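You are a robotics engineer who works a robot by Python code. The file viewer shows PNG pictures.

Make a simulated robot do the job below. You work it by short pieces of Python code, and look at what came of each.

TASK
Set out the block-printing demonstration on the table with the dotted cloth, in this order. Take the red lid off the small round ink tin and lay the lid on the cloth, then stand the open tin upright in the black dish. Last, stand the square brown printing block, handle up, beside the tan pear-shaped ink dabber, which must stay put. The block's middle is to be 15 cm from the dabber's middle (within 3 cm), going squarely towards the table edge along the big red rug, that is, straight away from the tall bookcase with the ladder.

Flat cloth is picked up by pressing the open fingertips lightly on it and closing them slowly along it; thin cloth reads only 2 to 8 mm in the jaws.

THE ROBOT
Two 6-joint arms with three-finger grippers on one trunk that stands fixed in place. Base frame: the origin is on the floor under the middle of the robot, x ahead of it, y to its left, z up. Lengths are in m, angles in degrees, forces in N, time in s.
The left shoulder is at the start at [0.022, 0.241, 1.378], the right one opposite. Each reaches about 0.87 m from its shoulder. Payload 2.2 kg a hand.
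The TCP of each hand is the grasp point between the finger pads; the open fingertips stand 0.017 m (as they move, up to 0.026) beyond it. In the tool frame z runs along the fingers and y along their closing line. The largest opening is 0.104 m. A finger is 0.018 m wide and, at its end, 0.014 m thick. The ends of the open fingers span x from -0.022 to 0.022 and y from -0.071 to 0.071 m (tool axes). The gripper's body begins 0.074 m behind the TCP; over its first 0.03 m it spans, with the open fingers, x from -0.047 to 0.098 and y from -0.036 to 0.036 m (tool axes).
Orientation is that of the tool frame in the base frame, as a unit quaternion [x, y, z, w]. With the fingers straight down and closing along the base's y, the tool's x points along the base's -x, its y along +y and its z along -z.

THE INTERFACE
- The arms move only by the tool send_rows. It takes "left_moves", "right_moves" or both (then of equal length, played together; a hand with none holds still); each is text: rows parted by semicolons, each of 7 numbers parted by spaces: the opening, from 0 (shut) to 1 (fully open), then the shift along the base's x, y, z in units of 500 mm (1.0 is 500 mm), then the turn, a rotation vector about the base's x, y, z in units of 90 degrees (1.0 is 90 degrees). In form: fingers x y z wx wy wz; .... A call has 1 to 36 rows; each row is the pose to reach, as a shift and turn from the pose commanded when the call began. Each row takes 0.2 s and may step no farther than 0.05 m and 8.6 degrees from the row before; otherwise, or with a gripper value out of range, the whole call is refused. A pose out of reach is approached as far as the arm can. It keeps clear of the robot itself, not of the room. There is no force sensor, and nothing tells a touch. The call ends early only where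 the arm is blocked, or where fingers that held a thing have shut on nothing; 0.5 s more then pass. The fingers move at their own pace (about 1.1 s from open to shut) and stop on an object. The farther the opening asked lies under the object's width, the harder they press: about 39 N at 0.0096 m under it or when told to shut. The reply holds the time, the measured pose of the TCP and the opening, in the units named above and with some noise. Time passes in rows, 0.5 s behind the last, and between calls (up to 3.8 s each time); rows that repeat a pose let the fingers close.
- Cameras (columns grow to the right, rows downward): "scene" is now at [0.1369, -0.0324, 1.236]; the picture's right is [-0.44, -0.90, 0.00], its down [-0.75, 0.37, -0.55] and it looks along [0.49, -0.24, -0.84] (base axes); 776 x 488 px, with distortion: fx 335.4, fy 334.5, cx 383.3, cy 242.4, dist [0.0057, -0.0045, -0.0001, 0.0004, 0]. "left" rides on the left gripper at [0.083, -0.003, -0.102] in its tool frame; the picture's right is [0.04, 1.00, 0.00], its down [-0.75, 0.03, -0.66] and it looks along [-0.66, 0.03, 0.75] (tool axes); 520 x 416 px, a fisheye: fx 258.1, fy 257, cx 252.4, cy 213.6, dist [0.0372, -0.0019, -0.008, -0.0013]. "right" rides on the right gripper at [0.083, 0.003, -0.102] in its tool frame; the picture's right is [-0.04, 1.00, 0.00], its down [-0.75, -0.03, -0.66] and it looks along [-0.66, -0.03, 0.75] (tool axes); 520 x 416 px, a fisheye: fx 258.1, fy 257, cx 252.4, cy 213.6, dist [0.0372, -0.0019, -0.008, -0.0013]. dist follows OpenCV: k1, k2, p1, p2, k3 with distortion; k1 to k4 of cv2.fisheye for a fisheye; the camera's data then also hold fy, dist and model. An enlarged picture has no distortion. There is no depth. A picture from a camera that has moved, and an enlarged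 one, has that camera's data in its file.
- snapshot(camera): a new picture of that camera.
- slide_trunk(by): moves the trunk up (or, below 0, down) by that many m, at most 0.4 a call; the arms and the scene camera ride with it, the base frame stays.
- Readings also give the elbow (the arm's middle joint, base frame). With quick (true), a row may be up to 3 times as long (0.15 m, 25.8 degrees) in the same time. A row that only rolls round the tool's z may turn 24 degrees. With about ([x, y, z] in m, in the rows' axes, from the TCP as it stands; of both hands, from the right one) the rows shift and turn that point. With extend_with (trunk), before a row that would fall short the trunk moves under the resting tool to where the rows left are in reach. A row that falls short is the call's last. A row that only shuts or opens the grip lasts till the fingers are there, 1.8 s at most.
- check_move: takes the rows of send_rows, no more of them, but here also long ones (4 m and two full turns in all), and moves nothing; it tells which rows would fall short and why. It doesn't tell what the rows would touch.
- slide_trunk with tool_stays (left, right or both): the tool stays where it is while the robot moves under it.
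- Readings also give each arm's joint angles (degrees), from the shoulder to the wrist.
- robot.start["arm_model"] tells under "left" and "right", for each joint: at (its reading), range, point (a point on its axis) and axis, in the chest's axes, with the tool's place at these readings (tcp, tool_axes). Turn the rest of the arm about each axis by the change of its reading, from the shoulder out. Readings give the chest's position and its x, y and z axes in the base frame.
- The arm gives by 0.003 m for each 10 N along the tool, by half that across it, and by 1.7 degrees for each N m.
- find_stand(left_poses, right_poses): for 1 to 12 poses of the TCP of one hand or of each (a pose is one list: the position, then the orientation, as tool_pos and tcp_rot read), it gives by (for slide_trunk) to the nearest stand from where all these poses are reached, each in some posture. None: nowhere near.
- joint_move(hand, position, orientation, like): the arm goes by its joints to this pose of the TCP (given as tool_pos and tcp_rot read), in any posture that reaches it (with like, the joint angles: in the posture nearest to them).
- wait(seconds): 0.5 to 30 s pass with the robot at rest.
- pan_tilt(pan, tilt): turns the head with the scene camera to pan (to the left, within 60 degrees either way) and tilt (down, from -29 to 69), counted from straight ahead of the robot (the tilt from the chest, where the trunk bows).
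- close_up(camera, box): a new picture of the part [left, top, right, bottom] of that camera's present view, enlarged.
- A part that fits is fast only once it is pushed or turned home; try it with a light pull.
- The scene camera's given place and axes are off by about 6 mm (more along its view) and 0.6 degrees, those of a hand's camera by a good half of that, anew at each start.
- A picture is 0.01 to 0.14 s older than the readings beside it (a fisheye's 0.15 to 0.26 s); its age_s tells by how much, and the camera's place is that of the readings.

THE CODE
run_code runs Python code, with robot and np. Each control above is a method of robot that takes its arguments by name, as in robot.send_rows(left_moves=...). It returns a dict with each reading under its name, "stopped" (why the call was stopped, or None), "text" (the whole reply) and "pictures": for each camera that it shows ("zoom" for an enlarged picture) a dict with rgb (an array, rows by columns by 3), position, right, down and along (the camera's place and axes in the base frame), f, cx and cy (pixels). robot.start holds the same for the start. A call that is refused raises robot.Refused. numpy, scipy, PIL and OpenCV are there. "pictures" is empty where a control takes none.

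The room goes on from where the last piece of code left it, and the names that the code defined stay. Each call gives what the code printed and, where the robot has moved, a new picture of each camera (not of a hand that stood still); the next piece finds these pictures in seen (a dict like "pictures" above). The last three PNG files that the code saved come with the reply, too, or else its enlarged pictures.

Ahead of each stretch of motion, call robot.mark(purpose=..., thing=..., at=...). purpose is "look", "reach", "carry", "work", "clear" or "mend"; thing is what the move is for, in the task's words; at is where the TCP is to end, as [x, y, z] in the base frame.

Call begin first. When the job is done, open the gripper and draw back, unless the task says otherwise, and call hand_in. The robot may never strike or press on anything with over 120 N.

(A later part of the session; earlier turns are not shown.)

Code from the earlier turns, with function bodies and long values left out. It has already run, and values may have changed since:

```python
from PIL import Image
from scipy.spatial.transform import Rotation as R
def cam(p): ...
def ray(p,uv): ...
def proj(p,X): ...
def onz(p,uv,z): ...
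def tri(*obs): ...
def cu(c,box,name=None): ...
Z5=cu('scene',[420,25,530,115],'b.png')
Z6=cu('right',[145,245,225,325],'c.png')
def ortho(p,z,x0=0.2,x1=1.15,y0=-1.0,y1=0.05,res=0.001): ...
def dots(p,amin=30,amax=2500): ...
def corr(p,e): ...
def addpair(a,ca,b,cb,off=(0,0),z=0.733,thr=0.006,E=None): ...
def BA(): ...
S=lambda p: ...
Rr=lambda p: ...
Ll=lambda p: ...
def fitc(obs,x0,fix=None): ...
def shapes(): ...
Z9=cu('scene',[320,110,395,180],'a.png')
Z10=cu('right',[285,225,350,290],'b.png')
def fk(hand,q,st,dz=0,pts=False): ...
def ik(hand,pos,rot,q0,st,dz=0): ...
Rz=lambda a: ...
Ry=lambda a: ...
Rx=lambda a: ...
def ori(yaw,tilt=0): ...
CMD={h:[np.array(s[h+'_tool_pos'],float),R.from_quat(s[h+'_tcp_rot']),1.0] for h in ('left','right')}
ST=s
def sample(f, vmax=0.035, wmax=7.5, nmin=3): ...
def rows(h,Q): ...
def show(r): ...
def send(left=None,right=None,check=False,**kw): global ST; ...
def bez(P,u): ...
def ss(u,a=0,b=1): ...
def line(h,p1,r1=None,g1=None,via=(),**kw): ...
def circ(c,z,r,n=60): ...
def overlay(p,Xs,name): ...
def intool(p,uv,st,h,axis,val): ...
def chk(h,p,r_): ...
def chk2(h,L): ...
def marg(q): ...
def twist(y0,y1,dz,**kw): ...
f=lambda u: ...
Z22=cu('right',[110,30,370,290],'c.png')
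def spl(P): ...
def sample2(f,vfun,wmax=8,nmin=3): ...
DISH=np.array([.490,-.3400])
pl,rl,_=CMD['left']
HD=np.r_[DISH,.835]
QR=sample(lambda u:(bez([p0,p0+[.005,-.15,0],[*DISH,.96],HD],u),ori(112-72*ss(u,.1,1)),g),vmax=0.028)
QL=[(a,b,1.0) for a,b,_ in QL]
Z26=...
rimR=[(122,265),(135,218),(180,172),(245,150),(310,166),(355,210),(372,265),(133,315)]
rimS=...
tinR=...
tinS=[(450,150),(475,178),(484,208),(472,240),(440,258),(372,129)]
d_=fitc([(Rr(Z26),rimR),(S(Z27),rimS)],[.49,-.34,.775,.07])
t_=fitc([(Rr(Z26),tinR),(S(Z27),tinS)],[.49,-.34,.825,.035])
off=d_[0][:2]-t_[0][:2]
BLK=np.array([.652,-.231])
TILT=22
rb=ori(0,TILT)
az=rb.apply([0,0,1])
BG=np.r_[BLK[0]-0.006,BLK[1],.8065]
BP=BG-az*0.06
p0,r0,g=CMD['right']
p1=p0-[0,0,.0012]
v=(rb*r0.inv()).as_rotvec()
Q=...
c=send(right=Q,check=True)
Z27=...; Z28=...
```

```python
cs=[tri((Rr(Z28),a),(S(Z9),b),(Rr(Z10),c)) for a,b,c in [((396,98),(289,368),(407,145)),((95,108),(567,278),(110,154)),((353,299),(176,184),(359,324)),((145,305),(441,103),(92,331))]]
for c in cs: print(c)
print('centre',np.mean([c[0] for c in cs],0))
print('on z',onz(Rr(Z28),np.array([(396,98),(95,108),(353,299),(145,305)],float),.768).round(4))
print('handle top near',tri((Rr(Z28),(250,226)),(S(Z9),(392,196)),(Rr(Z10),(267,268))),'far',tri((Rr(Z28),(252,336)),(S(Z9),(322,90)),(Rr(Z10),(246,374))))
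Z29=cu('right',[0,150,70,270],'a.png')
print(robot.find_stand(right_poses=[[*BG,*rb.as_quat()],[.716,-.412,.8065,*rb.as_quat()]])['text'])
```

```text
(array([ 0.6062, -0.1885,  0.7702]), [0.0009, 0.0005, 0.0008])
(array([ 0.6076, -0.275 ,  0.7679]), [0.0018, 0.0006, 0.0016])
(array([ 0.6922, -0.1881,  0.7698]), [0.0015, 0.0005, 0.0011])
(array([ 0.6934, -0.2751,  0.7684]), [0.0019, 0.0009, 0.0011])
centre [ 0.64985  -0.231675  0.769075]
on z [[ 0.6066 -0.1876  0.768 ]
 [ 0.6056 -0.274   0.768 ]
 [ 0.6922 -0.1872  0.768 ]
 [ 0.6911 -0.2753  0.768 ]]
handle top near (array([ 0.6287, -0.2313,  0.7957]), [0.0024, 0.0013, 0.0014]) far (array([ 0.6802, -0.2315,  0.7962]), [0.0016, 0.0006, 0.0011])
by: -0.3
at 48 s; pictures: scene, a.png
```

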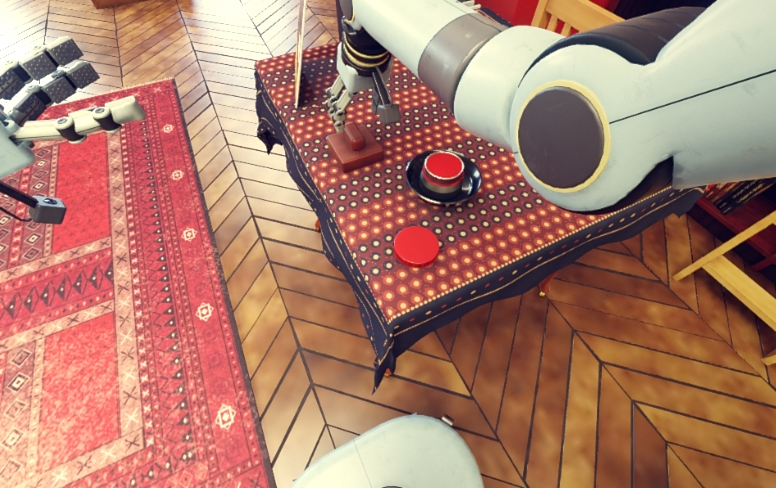

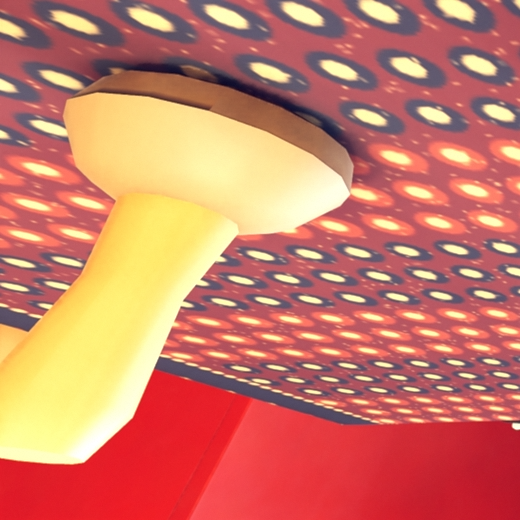

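```python
robot.mark(purpose='reach',thing='printing block',at=BP.tolist())
r=robot.slide_trunk(by=-0.25,tool_stays='right');ST=r
CMD['left'][0]=np.array(r['left_tool_pos']);CMD['left'][1]=R.from_quat(r['left_tcp_rot'])
show(r);print(r['text'])
BG=np.array([.645,-.2315,.806]);BT=BG+[.070,-.1795,0]
print(chk2('right',[(BG,rb),(BG+[0,0,.04],rb),(BT+[0,0,.04],rb),(BT,rb)]))
```

```text
stopped: None t 52.1
left [0.555, 0.0793, 0.7742] [0.397, 0.585, -0.396, 0.586] 0.1035 [19.8, 4.6, 0.0, 76.6, 94.3, -69.3, -89.4] cmd [0.555  0.0793 0.7742]
right [0.6233, -0.2307, 0.8627] [-0.002, 0.982, -0.001, 0.19] 0.0625 [44.4, -1.7, 0.0, 92.2, -1.8, -108.8, -0.3] cmd [ 0.6235 -0.231   0.8621]
chest [0.0278, 0.0007, 1.1283]
t: 52.1
left_tool_pos: [0.555, 0.0793, 0.7742]
left_tcp_rot: [0.397, 0.585, -0.396, 0.586]
left_finger_gap: 0.1035
left_joint angles: [19.8, 4.6, 0.0, 76.6, 94.3, -69.3, -89.4]
left_elbow: [0.1589, 0.2664, 0.8002]
right_tool_pos: [0.6233, -0.2307, 0.8627]
right_tcp_rot: [-0.002, 0.982, -0.001, 0.19]
right_finger_gap: 0.0625
right_joint angles: [44.4, -1.7, 0.0, 92.2, -1.8, -108.8, -0.3]
right_elbow: [0.2816, -0.2325, 0.8762]
trunk travel left (down, up): [-0.32, 0.422]
chest position: [0.0278, 0.0007, 1.1283]
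chest axes: [[0.9946, 0.0, -0.1034], [0.0, 1.0, 0.0], [0.1034, 0.0, 0.9946]]
head pan, tilt: [-26.1, 56.8]
every row is in reach
at 52 s; pictures: scene, left
```

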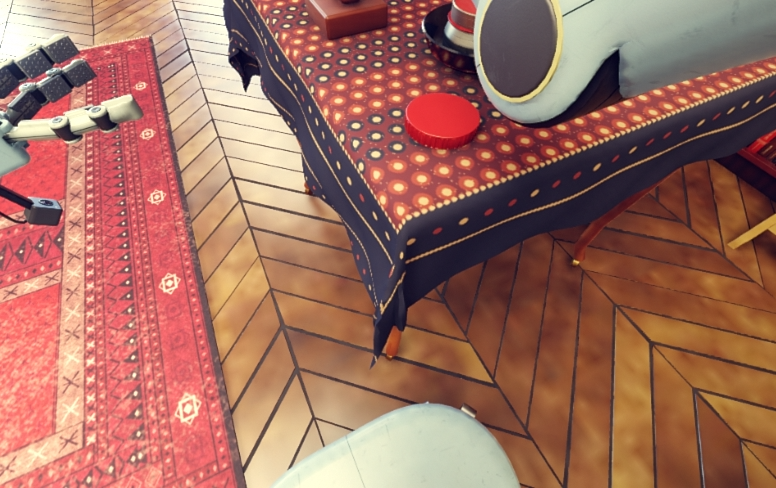

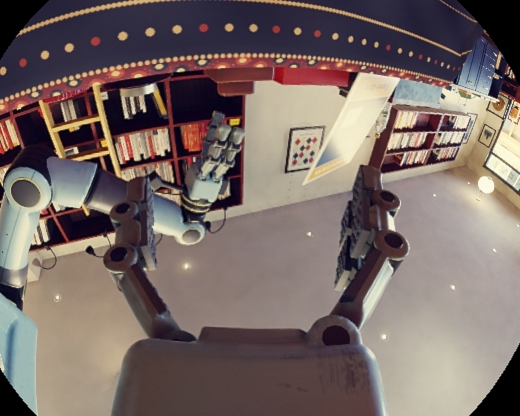

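```python
for p in (BG,BT):
    q,e=ik('right',p,rb,ST['right_joint angles'],ST);print(q,e,fk('right',q,ST,pts=True)[3].round(3))
robot.mark(purpose='reach',thing='printing block',at=BG.tolist())
Q=line('right',BG,g1=0.52,vmax=0.02);Q.append((Q[-1][0],Q[-1][1],0.15))
r=send(right=Q)
Z30=cu('right',[140,70,380,310],'a.png');Z31=cu('left',[180,55,300,175],'b.png')
```

```text
[ 42.6  -1.2   0.   83.6  -1.2 -98.2   0.1] 0.0 [ 0.277 -0.233  0.87 ]
[ 59.2  17.4   0.   49.6  14.9 -82.4 -11.3] 0.0 [ 0.328 -0.343  0.955]
stopped: None t 54.4
left [0.5545, 0.0801, 0.7744] [0.397, 0.585, -0.397, 0.585] 0.1035 [19.8, 4.6, 0.0, 76.6, 94.3, -69.3, -89.5] cmd [0.555  0.0793 0.7742]
right [0.6444, -0.2299, 0.8062] [-0.001, 0.981, 0.003, 0.192] 0.031 [42.5, -1.3, 0.0, 83.9, -1.1, -98.1, 0.1] cmd [ 0.645  -0.2315  0.806 ]
chest [0.0278, 0.0008, 1.1283]
at 54 s; pictures: scene, right, left, a.png, b.png
```

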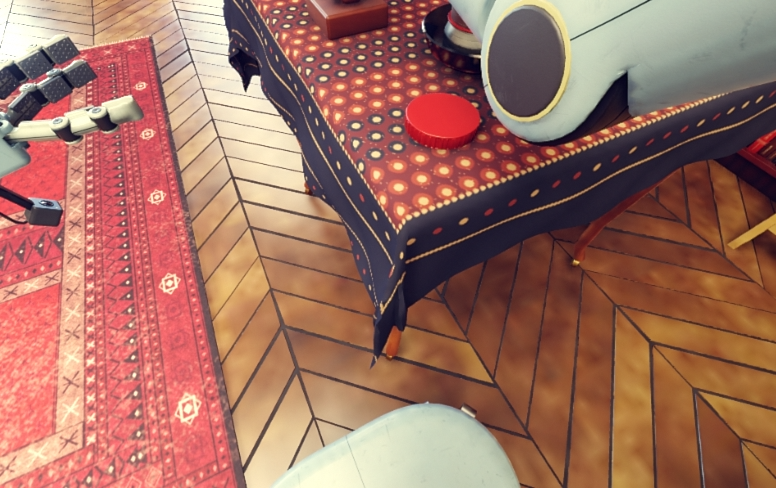

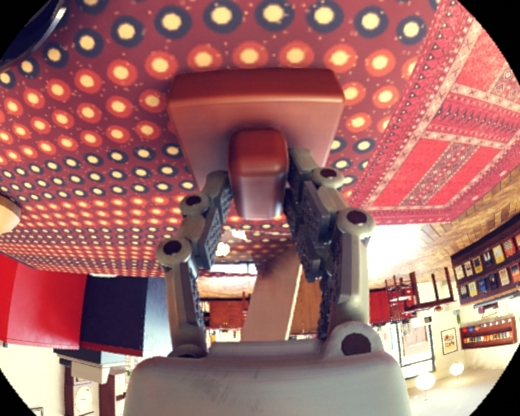

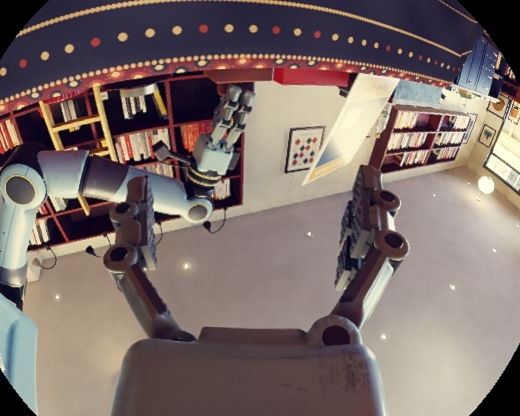

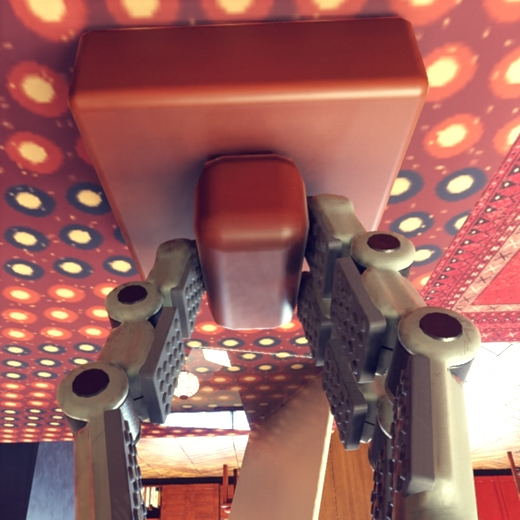

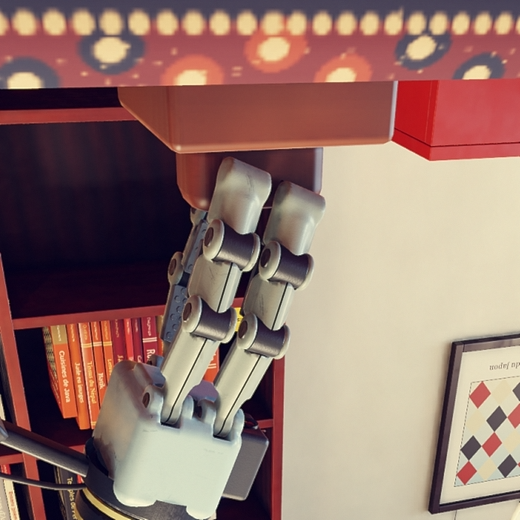

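```python
HB=BT+[0,0,.012]
Q=line('right',HB,via=[BG+[0,0,.06],BT+[0,0,.06]],vmax=0.022)
c=send(right=Q,check=True)
robot.mark(purpose='carry',thing='printing block, beside the ink dabber',at=HB.tolist())
r=send(right=Q)
Z32=cu('right',[140,70,380,310],'a.png');Z33=cu('right',[10,130,170,320],'b.png')
```

```text
13 every row is in reach
stopped: None t 57.5
left [0.5546, 0.0798, 0.7742] [0.397, 0.586, -0.396, 0.585] 0.1035 [19.8, 4.6, 0.0, 76.6, 94.3, -69.3, -89.5] cmd [0.555  0.0793 0.7742]
right [0.7152, -0.4114, 0.8175] [-0.001, 0.981, 0.002, 0.192] 0.031 [59.7, 17.6, 0.0, 50.9, 15.1, -84.0, -11.1] cmd [ 0.715 -0.411  0.818]
chest [0.028, 0.0005, 1.1283]
at 57 s; pictures: scene, right, left, a.png, b.png
```

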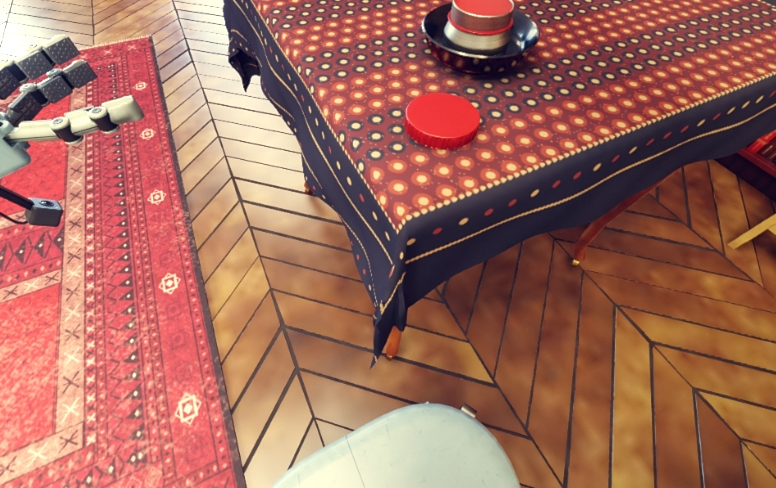

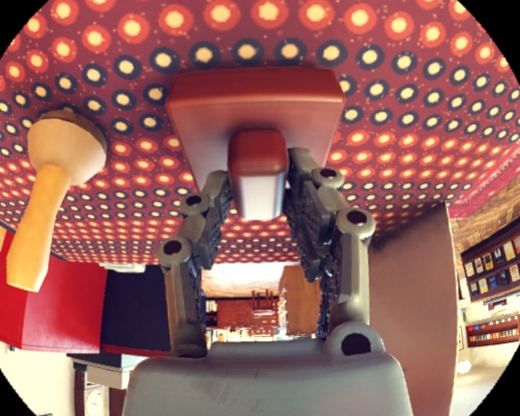

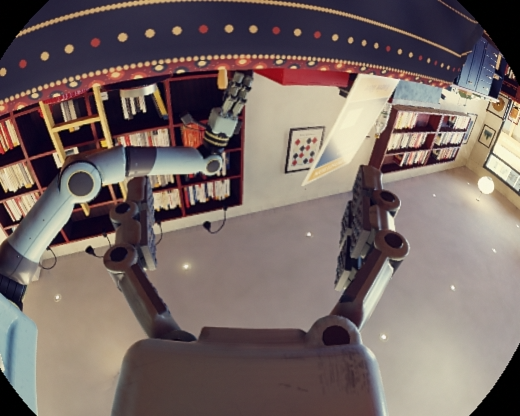

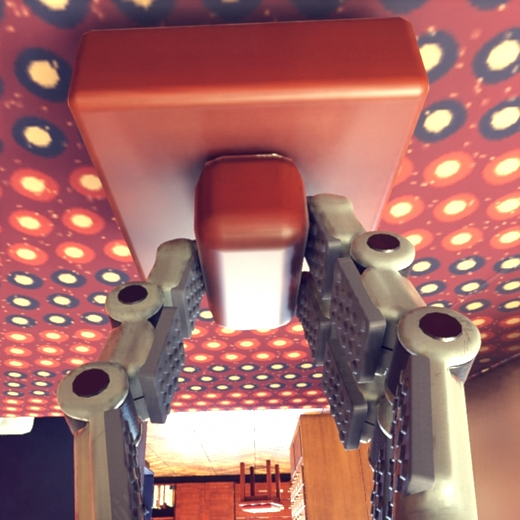

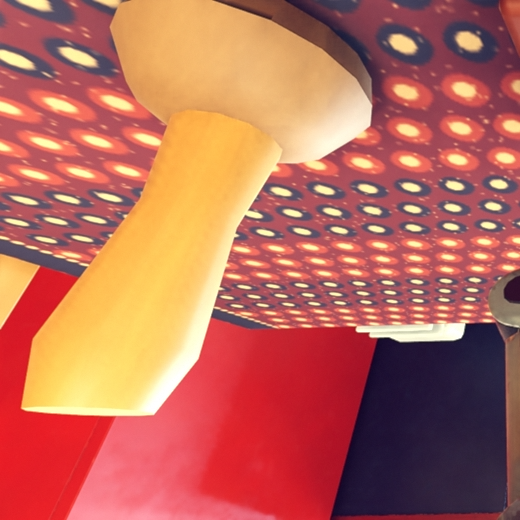

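```python
D=tri((S(Z5),(420,90)),(Rr(Z6),(217,402)),(Rr(Z33),(90,412)));print(D)
blk=np.array(ST['right_tool_pos'][:2])+(np.array([.650,-.2315])-[.6444,-.2299])
print('block',blk,'offset',blk-D[0][:2])
err=D[0][:2]+[0,.15]-blk
assert np.linalg.norm(err)<0.008
PB=BT+np.r_[err,-.001]
robot.mark(purpose='carry',thing='printing block, beside the ink dabber',at=PB.tolist())
r=send(right=line('right',PB,vmax=0.007))
```

```text
(array([ 0.7213, -0.5624,  0.8651]), [0.0003, 0.0001, 0.0003])
block [ 0.7208 -0.413 ] offset [-0.0005  0.1494]
stopped: None t 58.8
left [0.5546, 0.0799, 0.7742] [0.397, 0.586, -0.397, 0.584] 0.1035 [19.8, 4.6, 0.0, 76.6, 94.3, -69.3, -89.5] cmd [0.555  0.0793 0.7742]
right [0.7142, -0.4101, 0.8064] [-0.001, 0.981, 0.003, 0.192] 0.031 [59.1, 17.3, 0.0, 49.9, 15.1, -82.4, -11.2] cmd [ 0.7155 -0.4104  0.805 ]
chest [0.0279, 0.0006, 1.1284]
at 59 s; pictures: scene, right, left
```

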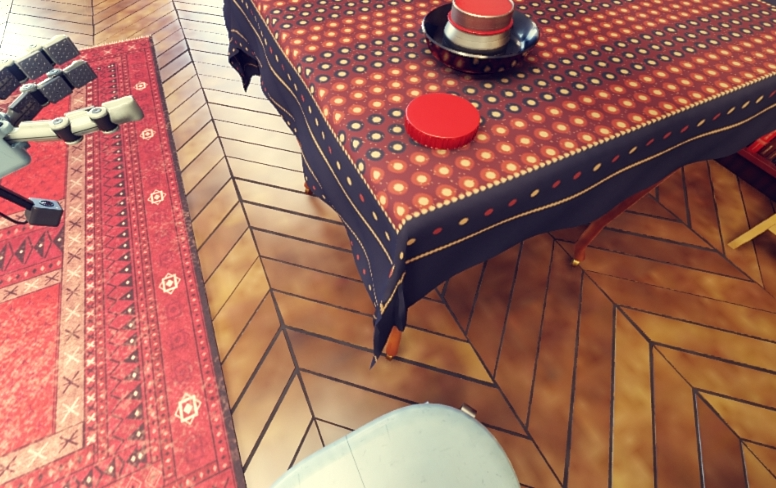

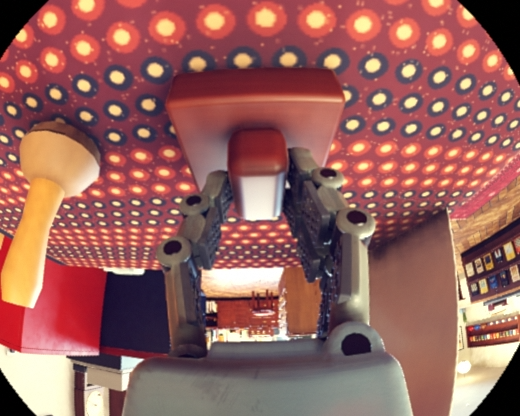

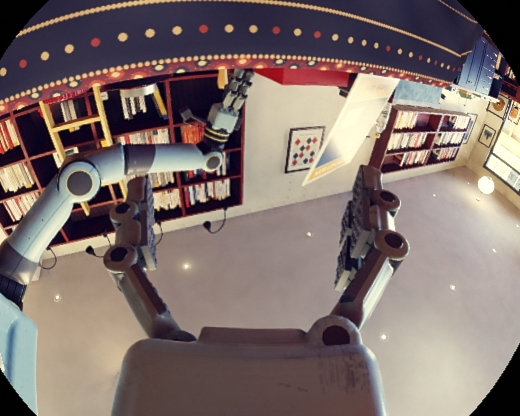

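```python
p0,r0,g=CMD['right'];PE=p0-az*0.14
Q=sample(lambda u:(p0+(PE-p0)*u,r0,0.55+0.45*u),vmax=0.03)
c=send(right=Q,check=True)
if 'every row' in c['text']:
    robot.mark(purpose='clear',thing='printing block',at=PE.tolist())
    r=send(right=[(p0,r0,0.55)]+Q)
    Z34=cu('right',[70,20,340,230],'a.png');Z35=cu('scene',[360,0,600,160],'b.png')
    Image.fromarray(ortho(Rr(Z34),0.769,x0=.58,x1=.88,y0=-.68,y1=-.28,res=0.0005)).save('c.png')
```

```text
8 every row is in reach
stopped: None t 61.4
left [0.5549, 0.0799, 0.7747] [0.397, 0.586, -0.396, 0.585] 0.1035 [19.9, 4.6, 0.0, 76.5, 94.2, -69.3, -89.4] cmd [0.555  0.0793 0.7742]
right [0.662, -0.4106, 0.9361] [0.001, 0.981, -0.001, 0.192] 0.1029 [58.7, 21.7, 0.0, 74.9, 19.2, -106.5, -5.8] cmd [ 0.6631 -0.4104  0.9348]
chest [0.0278, 0.0006, 1.1283]
at 61 s; pictures: scene, right, a.png, b.png, c.png
```

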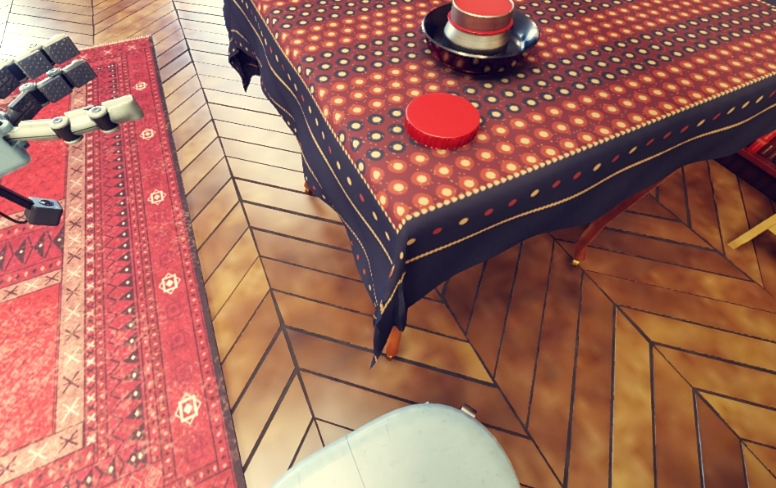

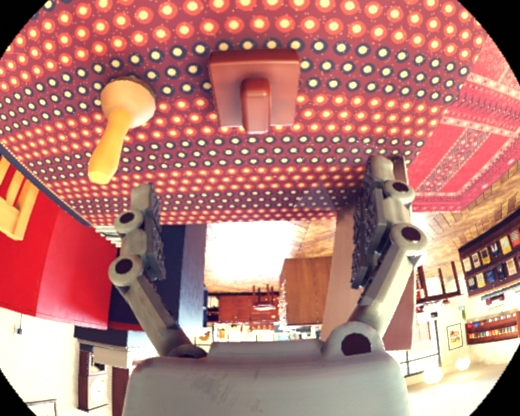

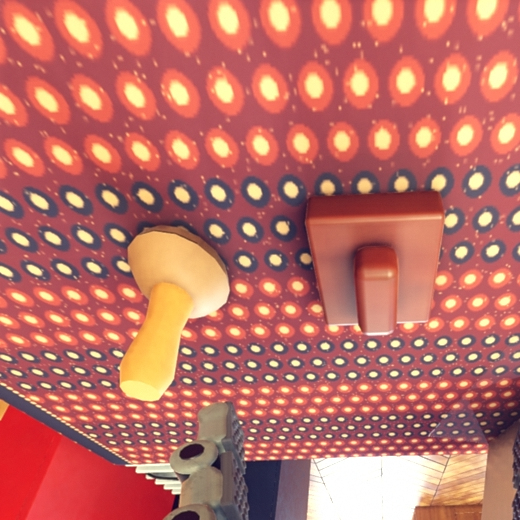

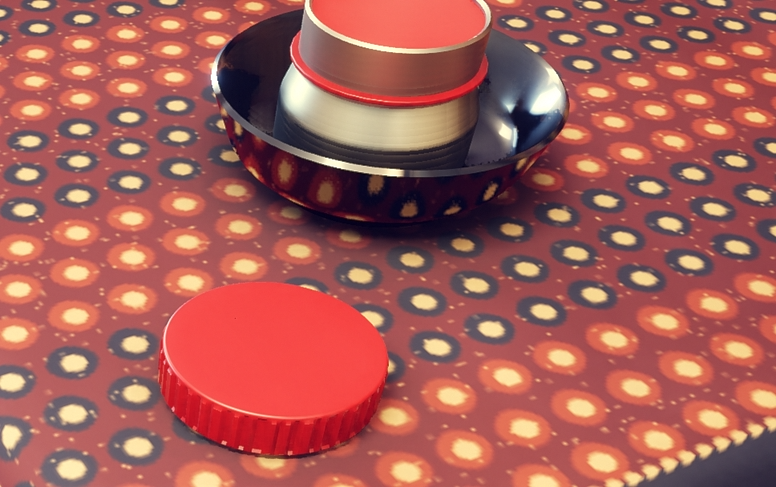

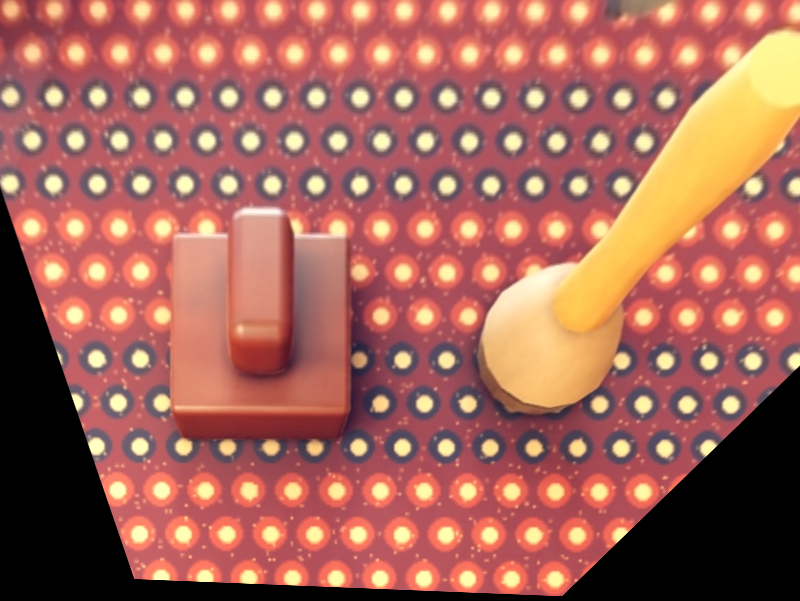

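```python
b=np.array([.88-.0005*322,-.28-.0005*261])
d=onz(Rr(Z34),np.array([[140,390]],float),0.8651)[0]
print('block',b,'dabber',d.round(4),'offset',(b-d[:2]).round(4),'dabber vs start',(d-D[0]).round(4))
```

```text
block [ 0.719  -0.4105] dabber [ 0.7187 -0.5625  0.8651] offset [0.0003 0.152 ] dabber vs start [-0.0026 -0.0001  0.    ]
at 61 s; pictures: none, as the robot has not moved
```

Request:
hand_in()

```text
Handed in.
```

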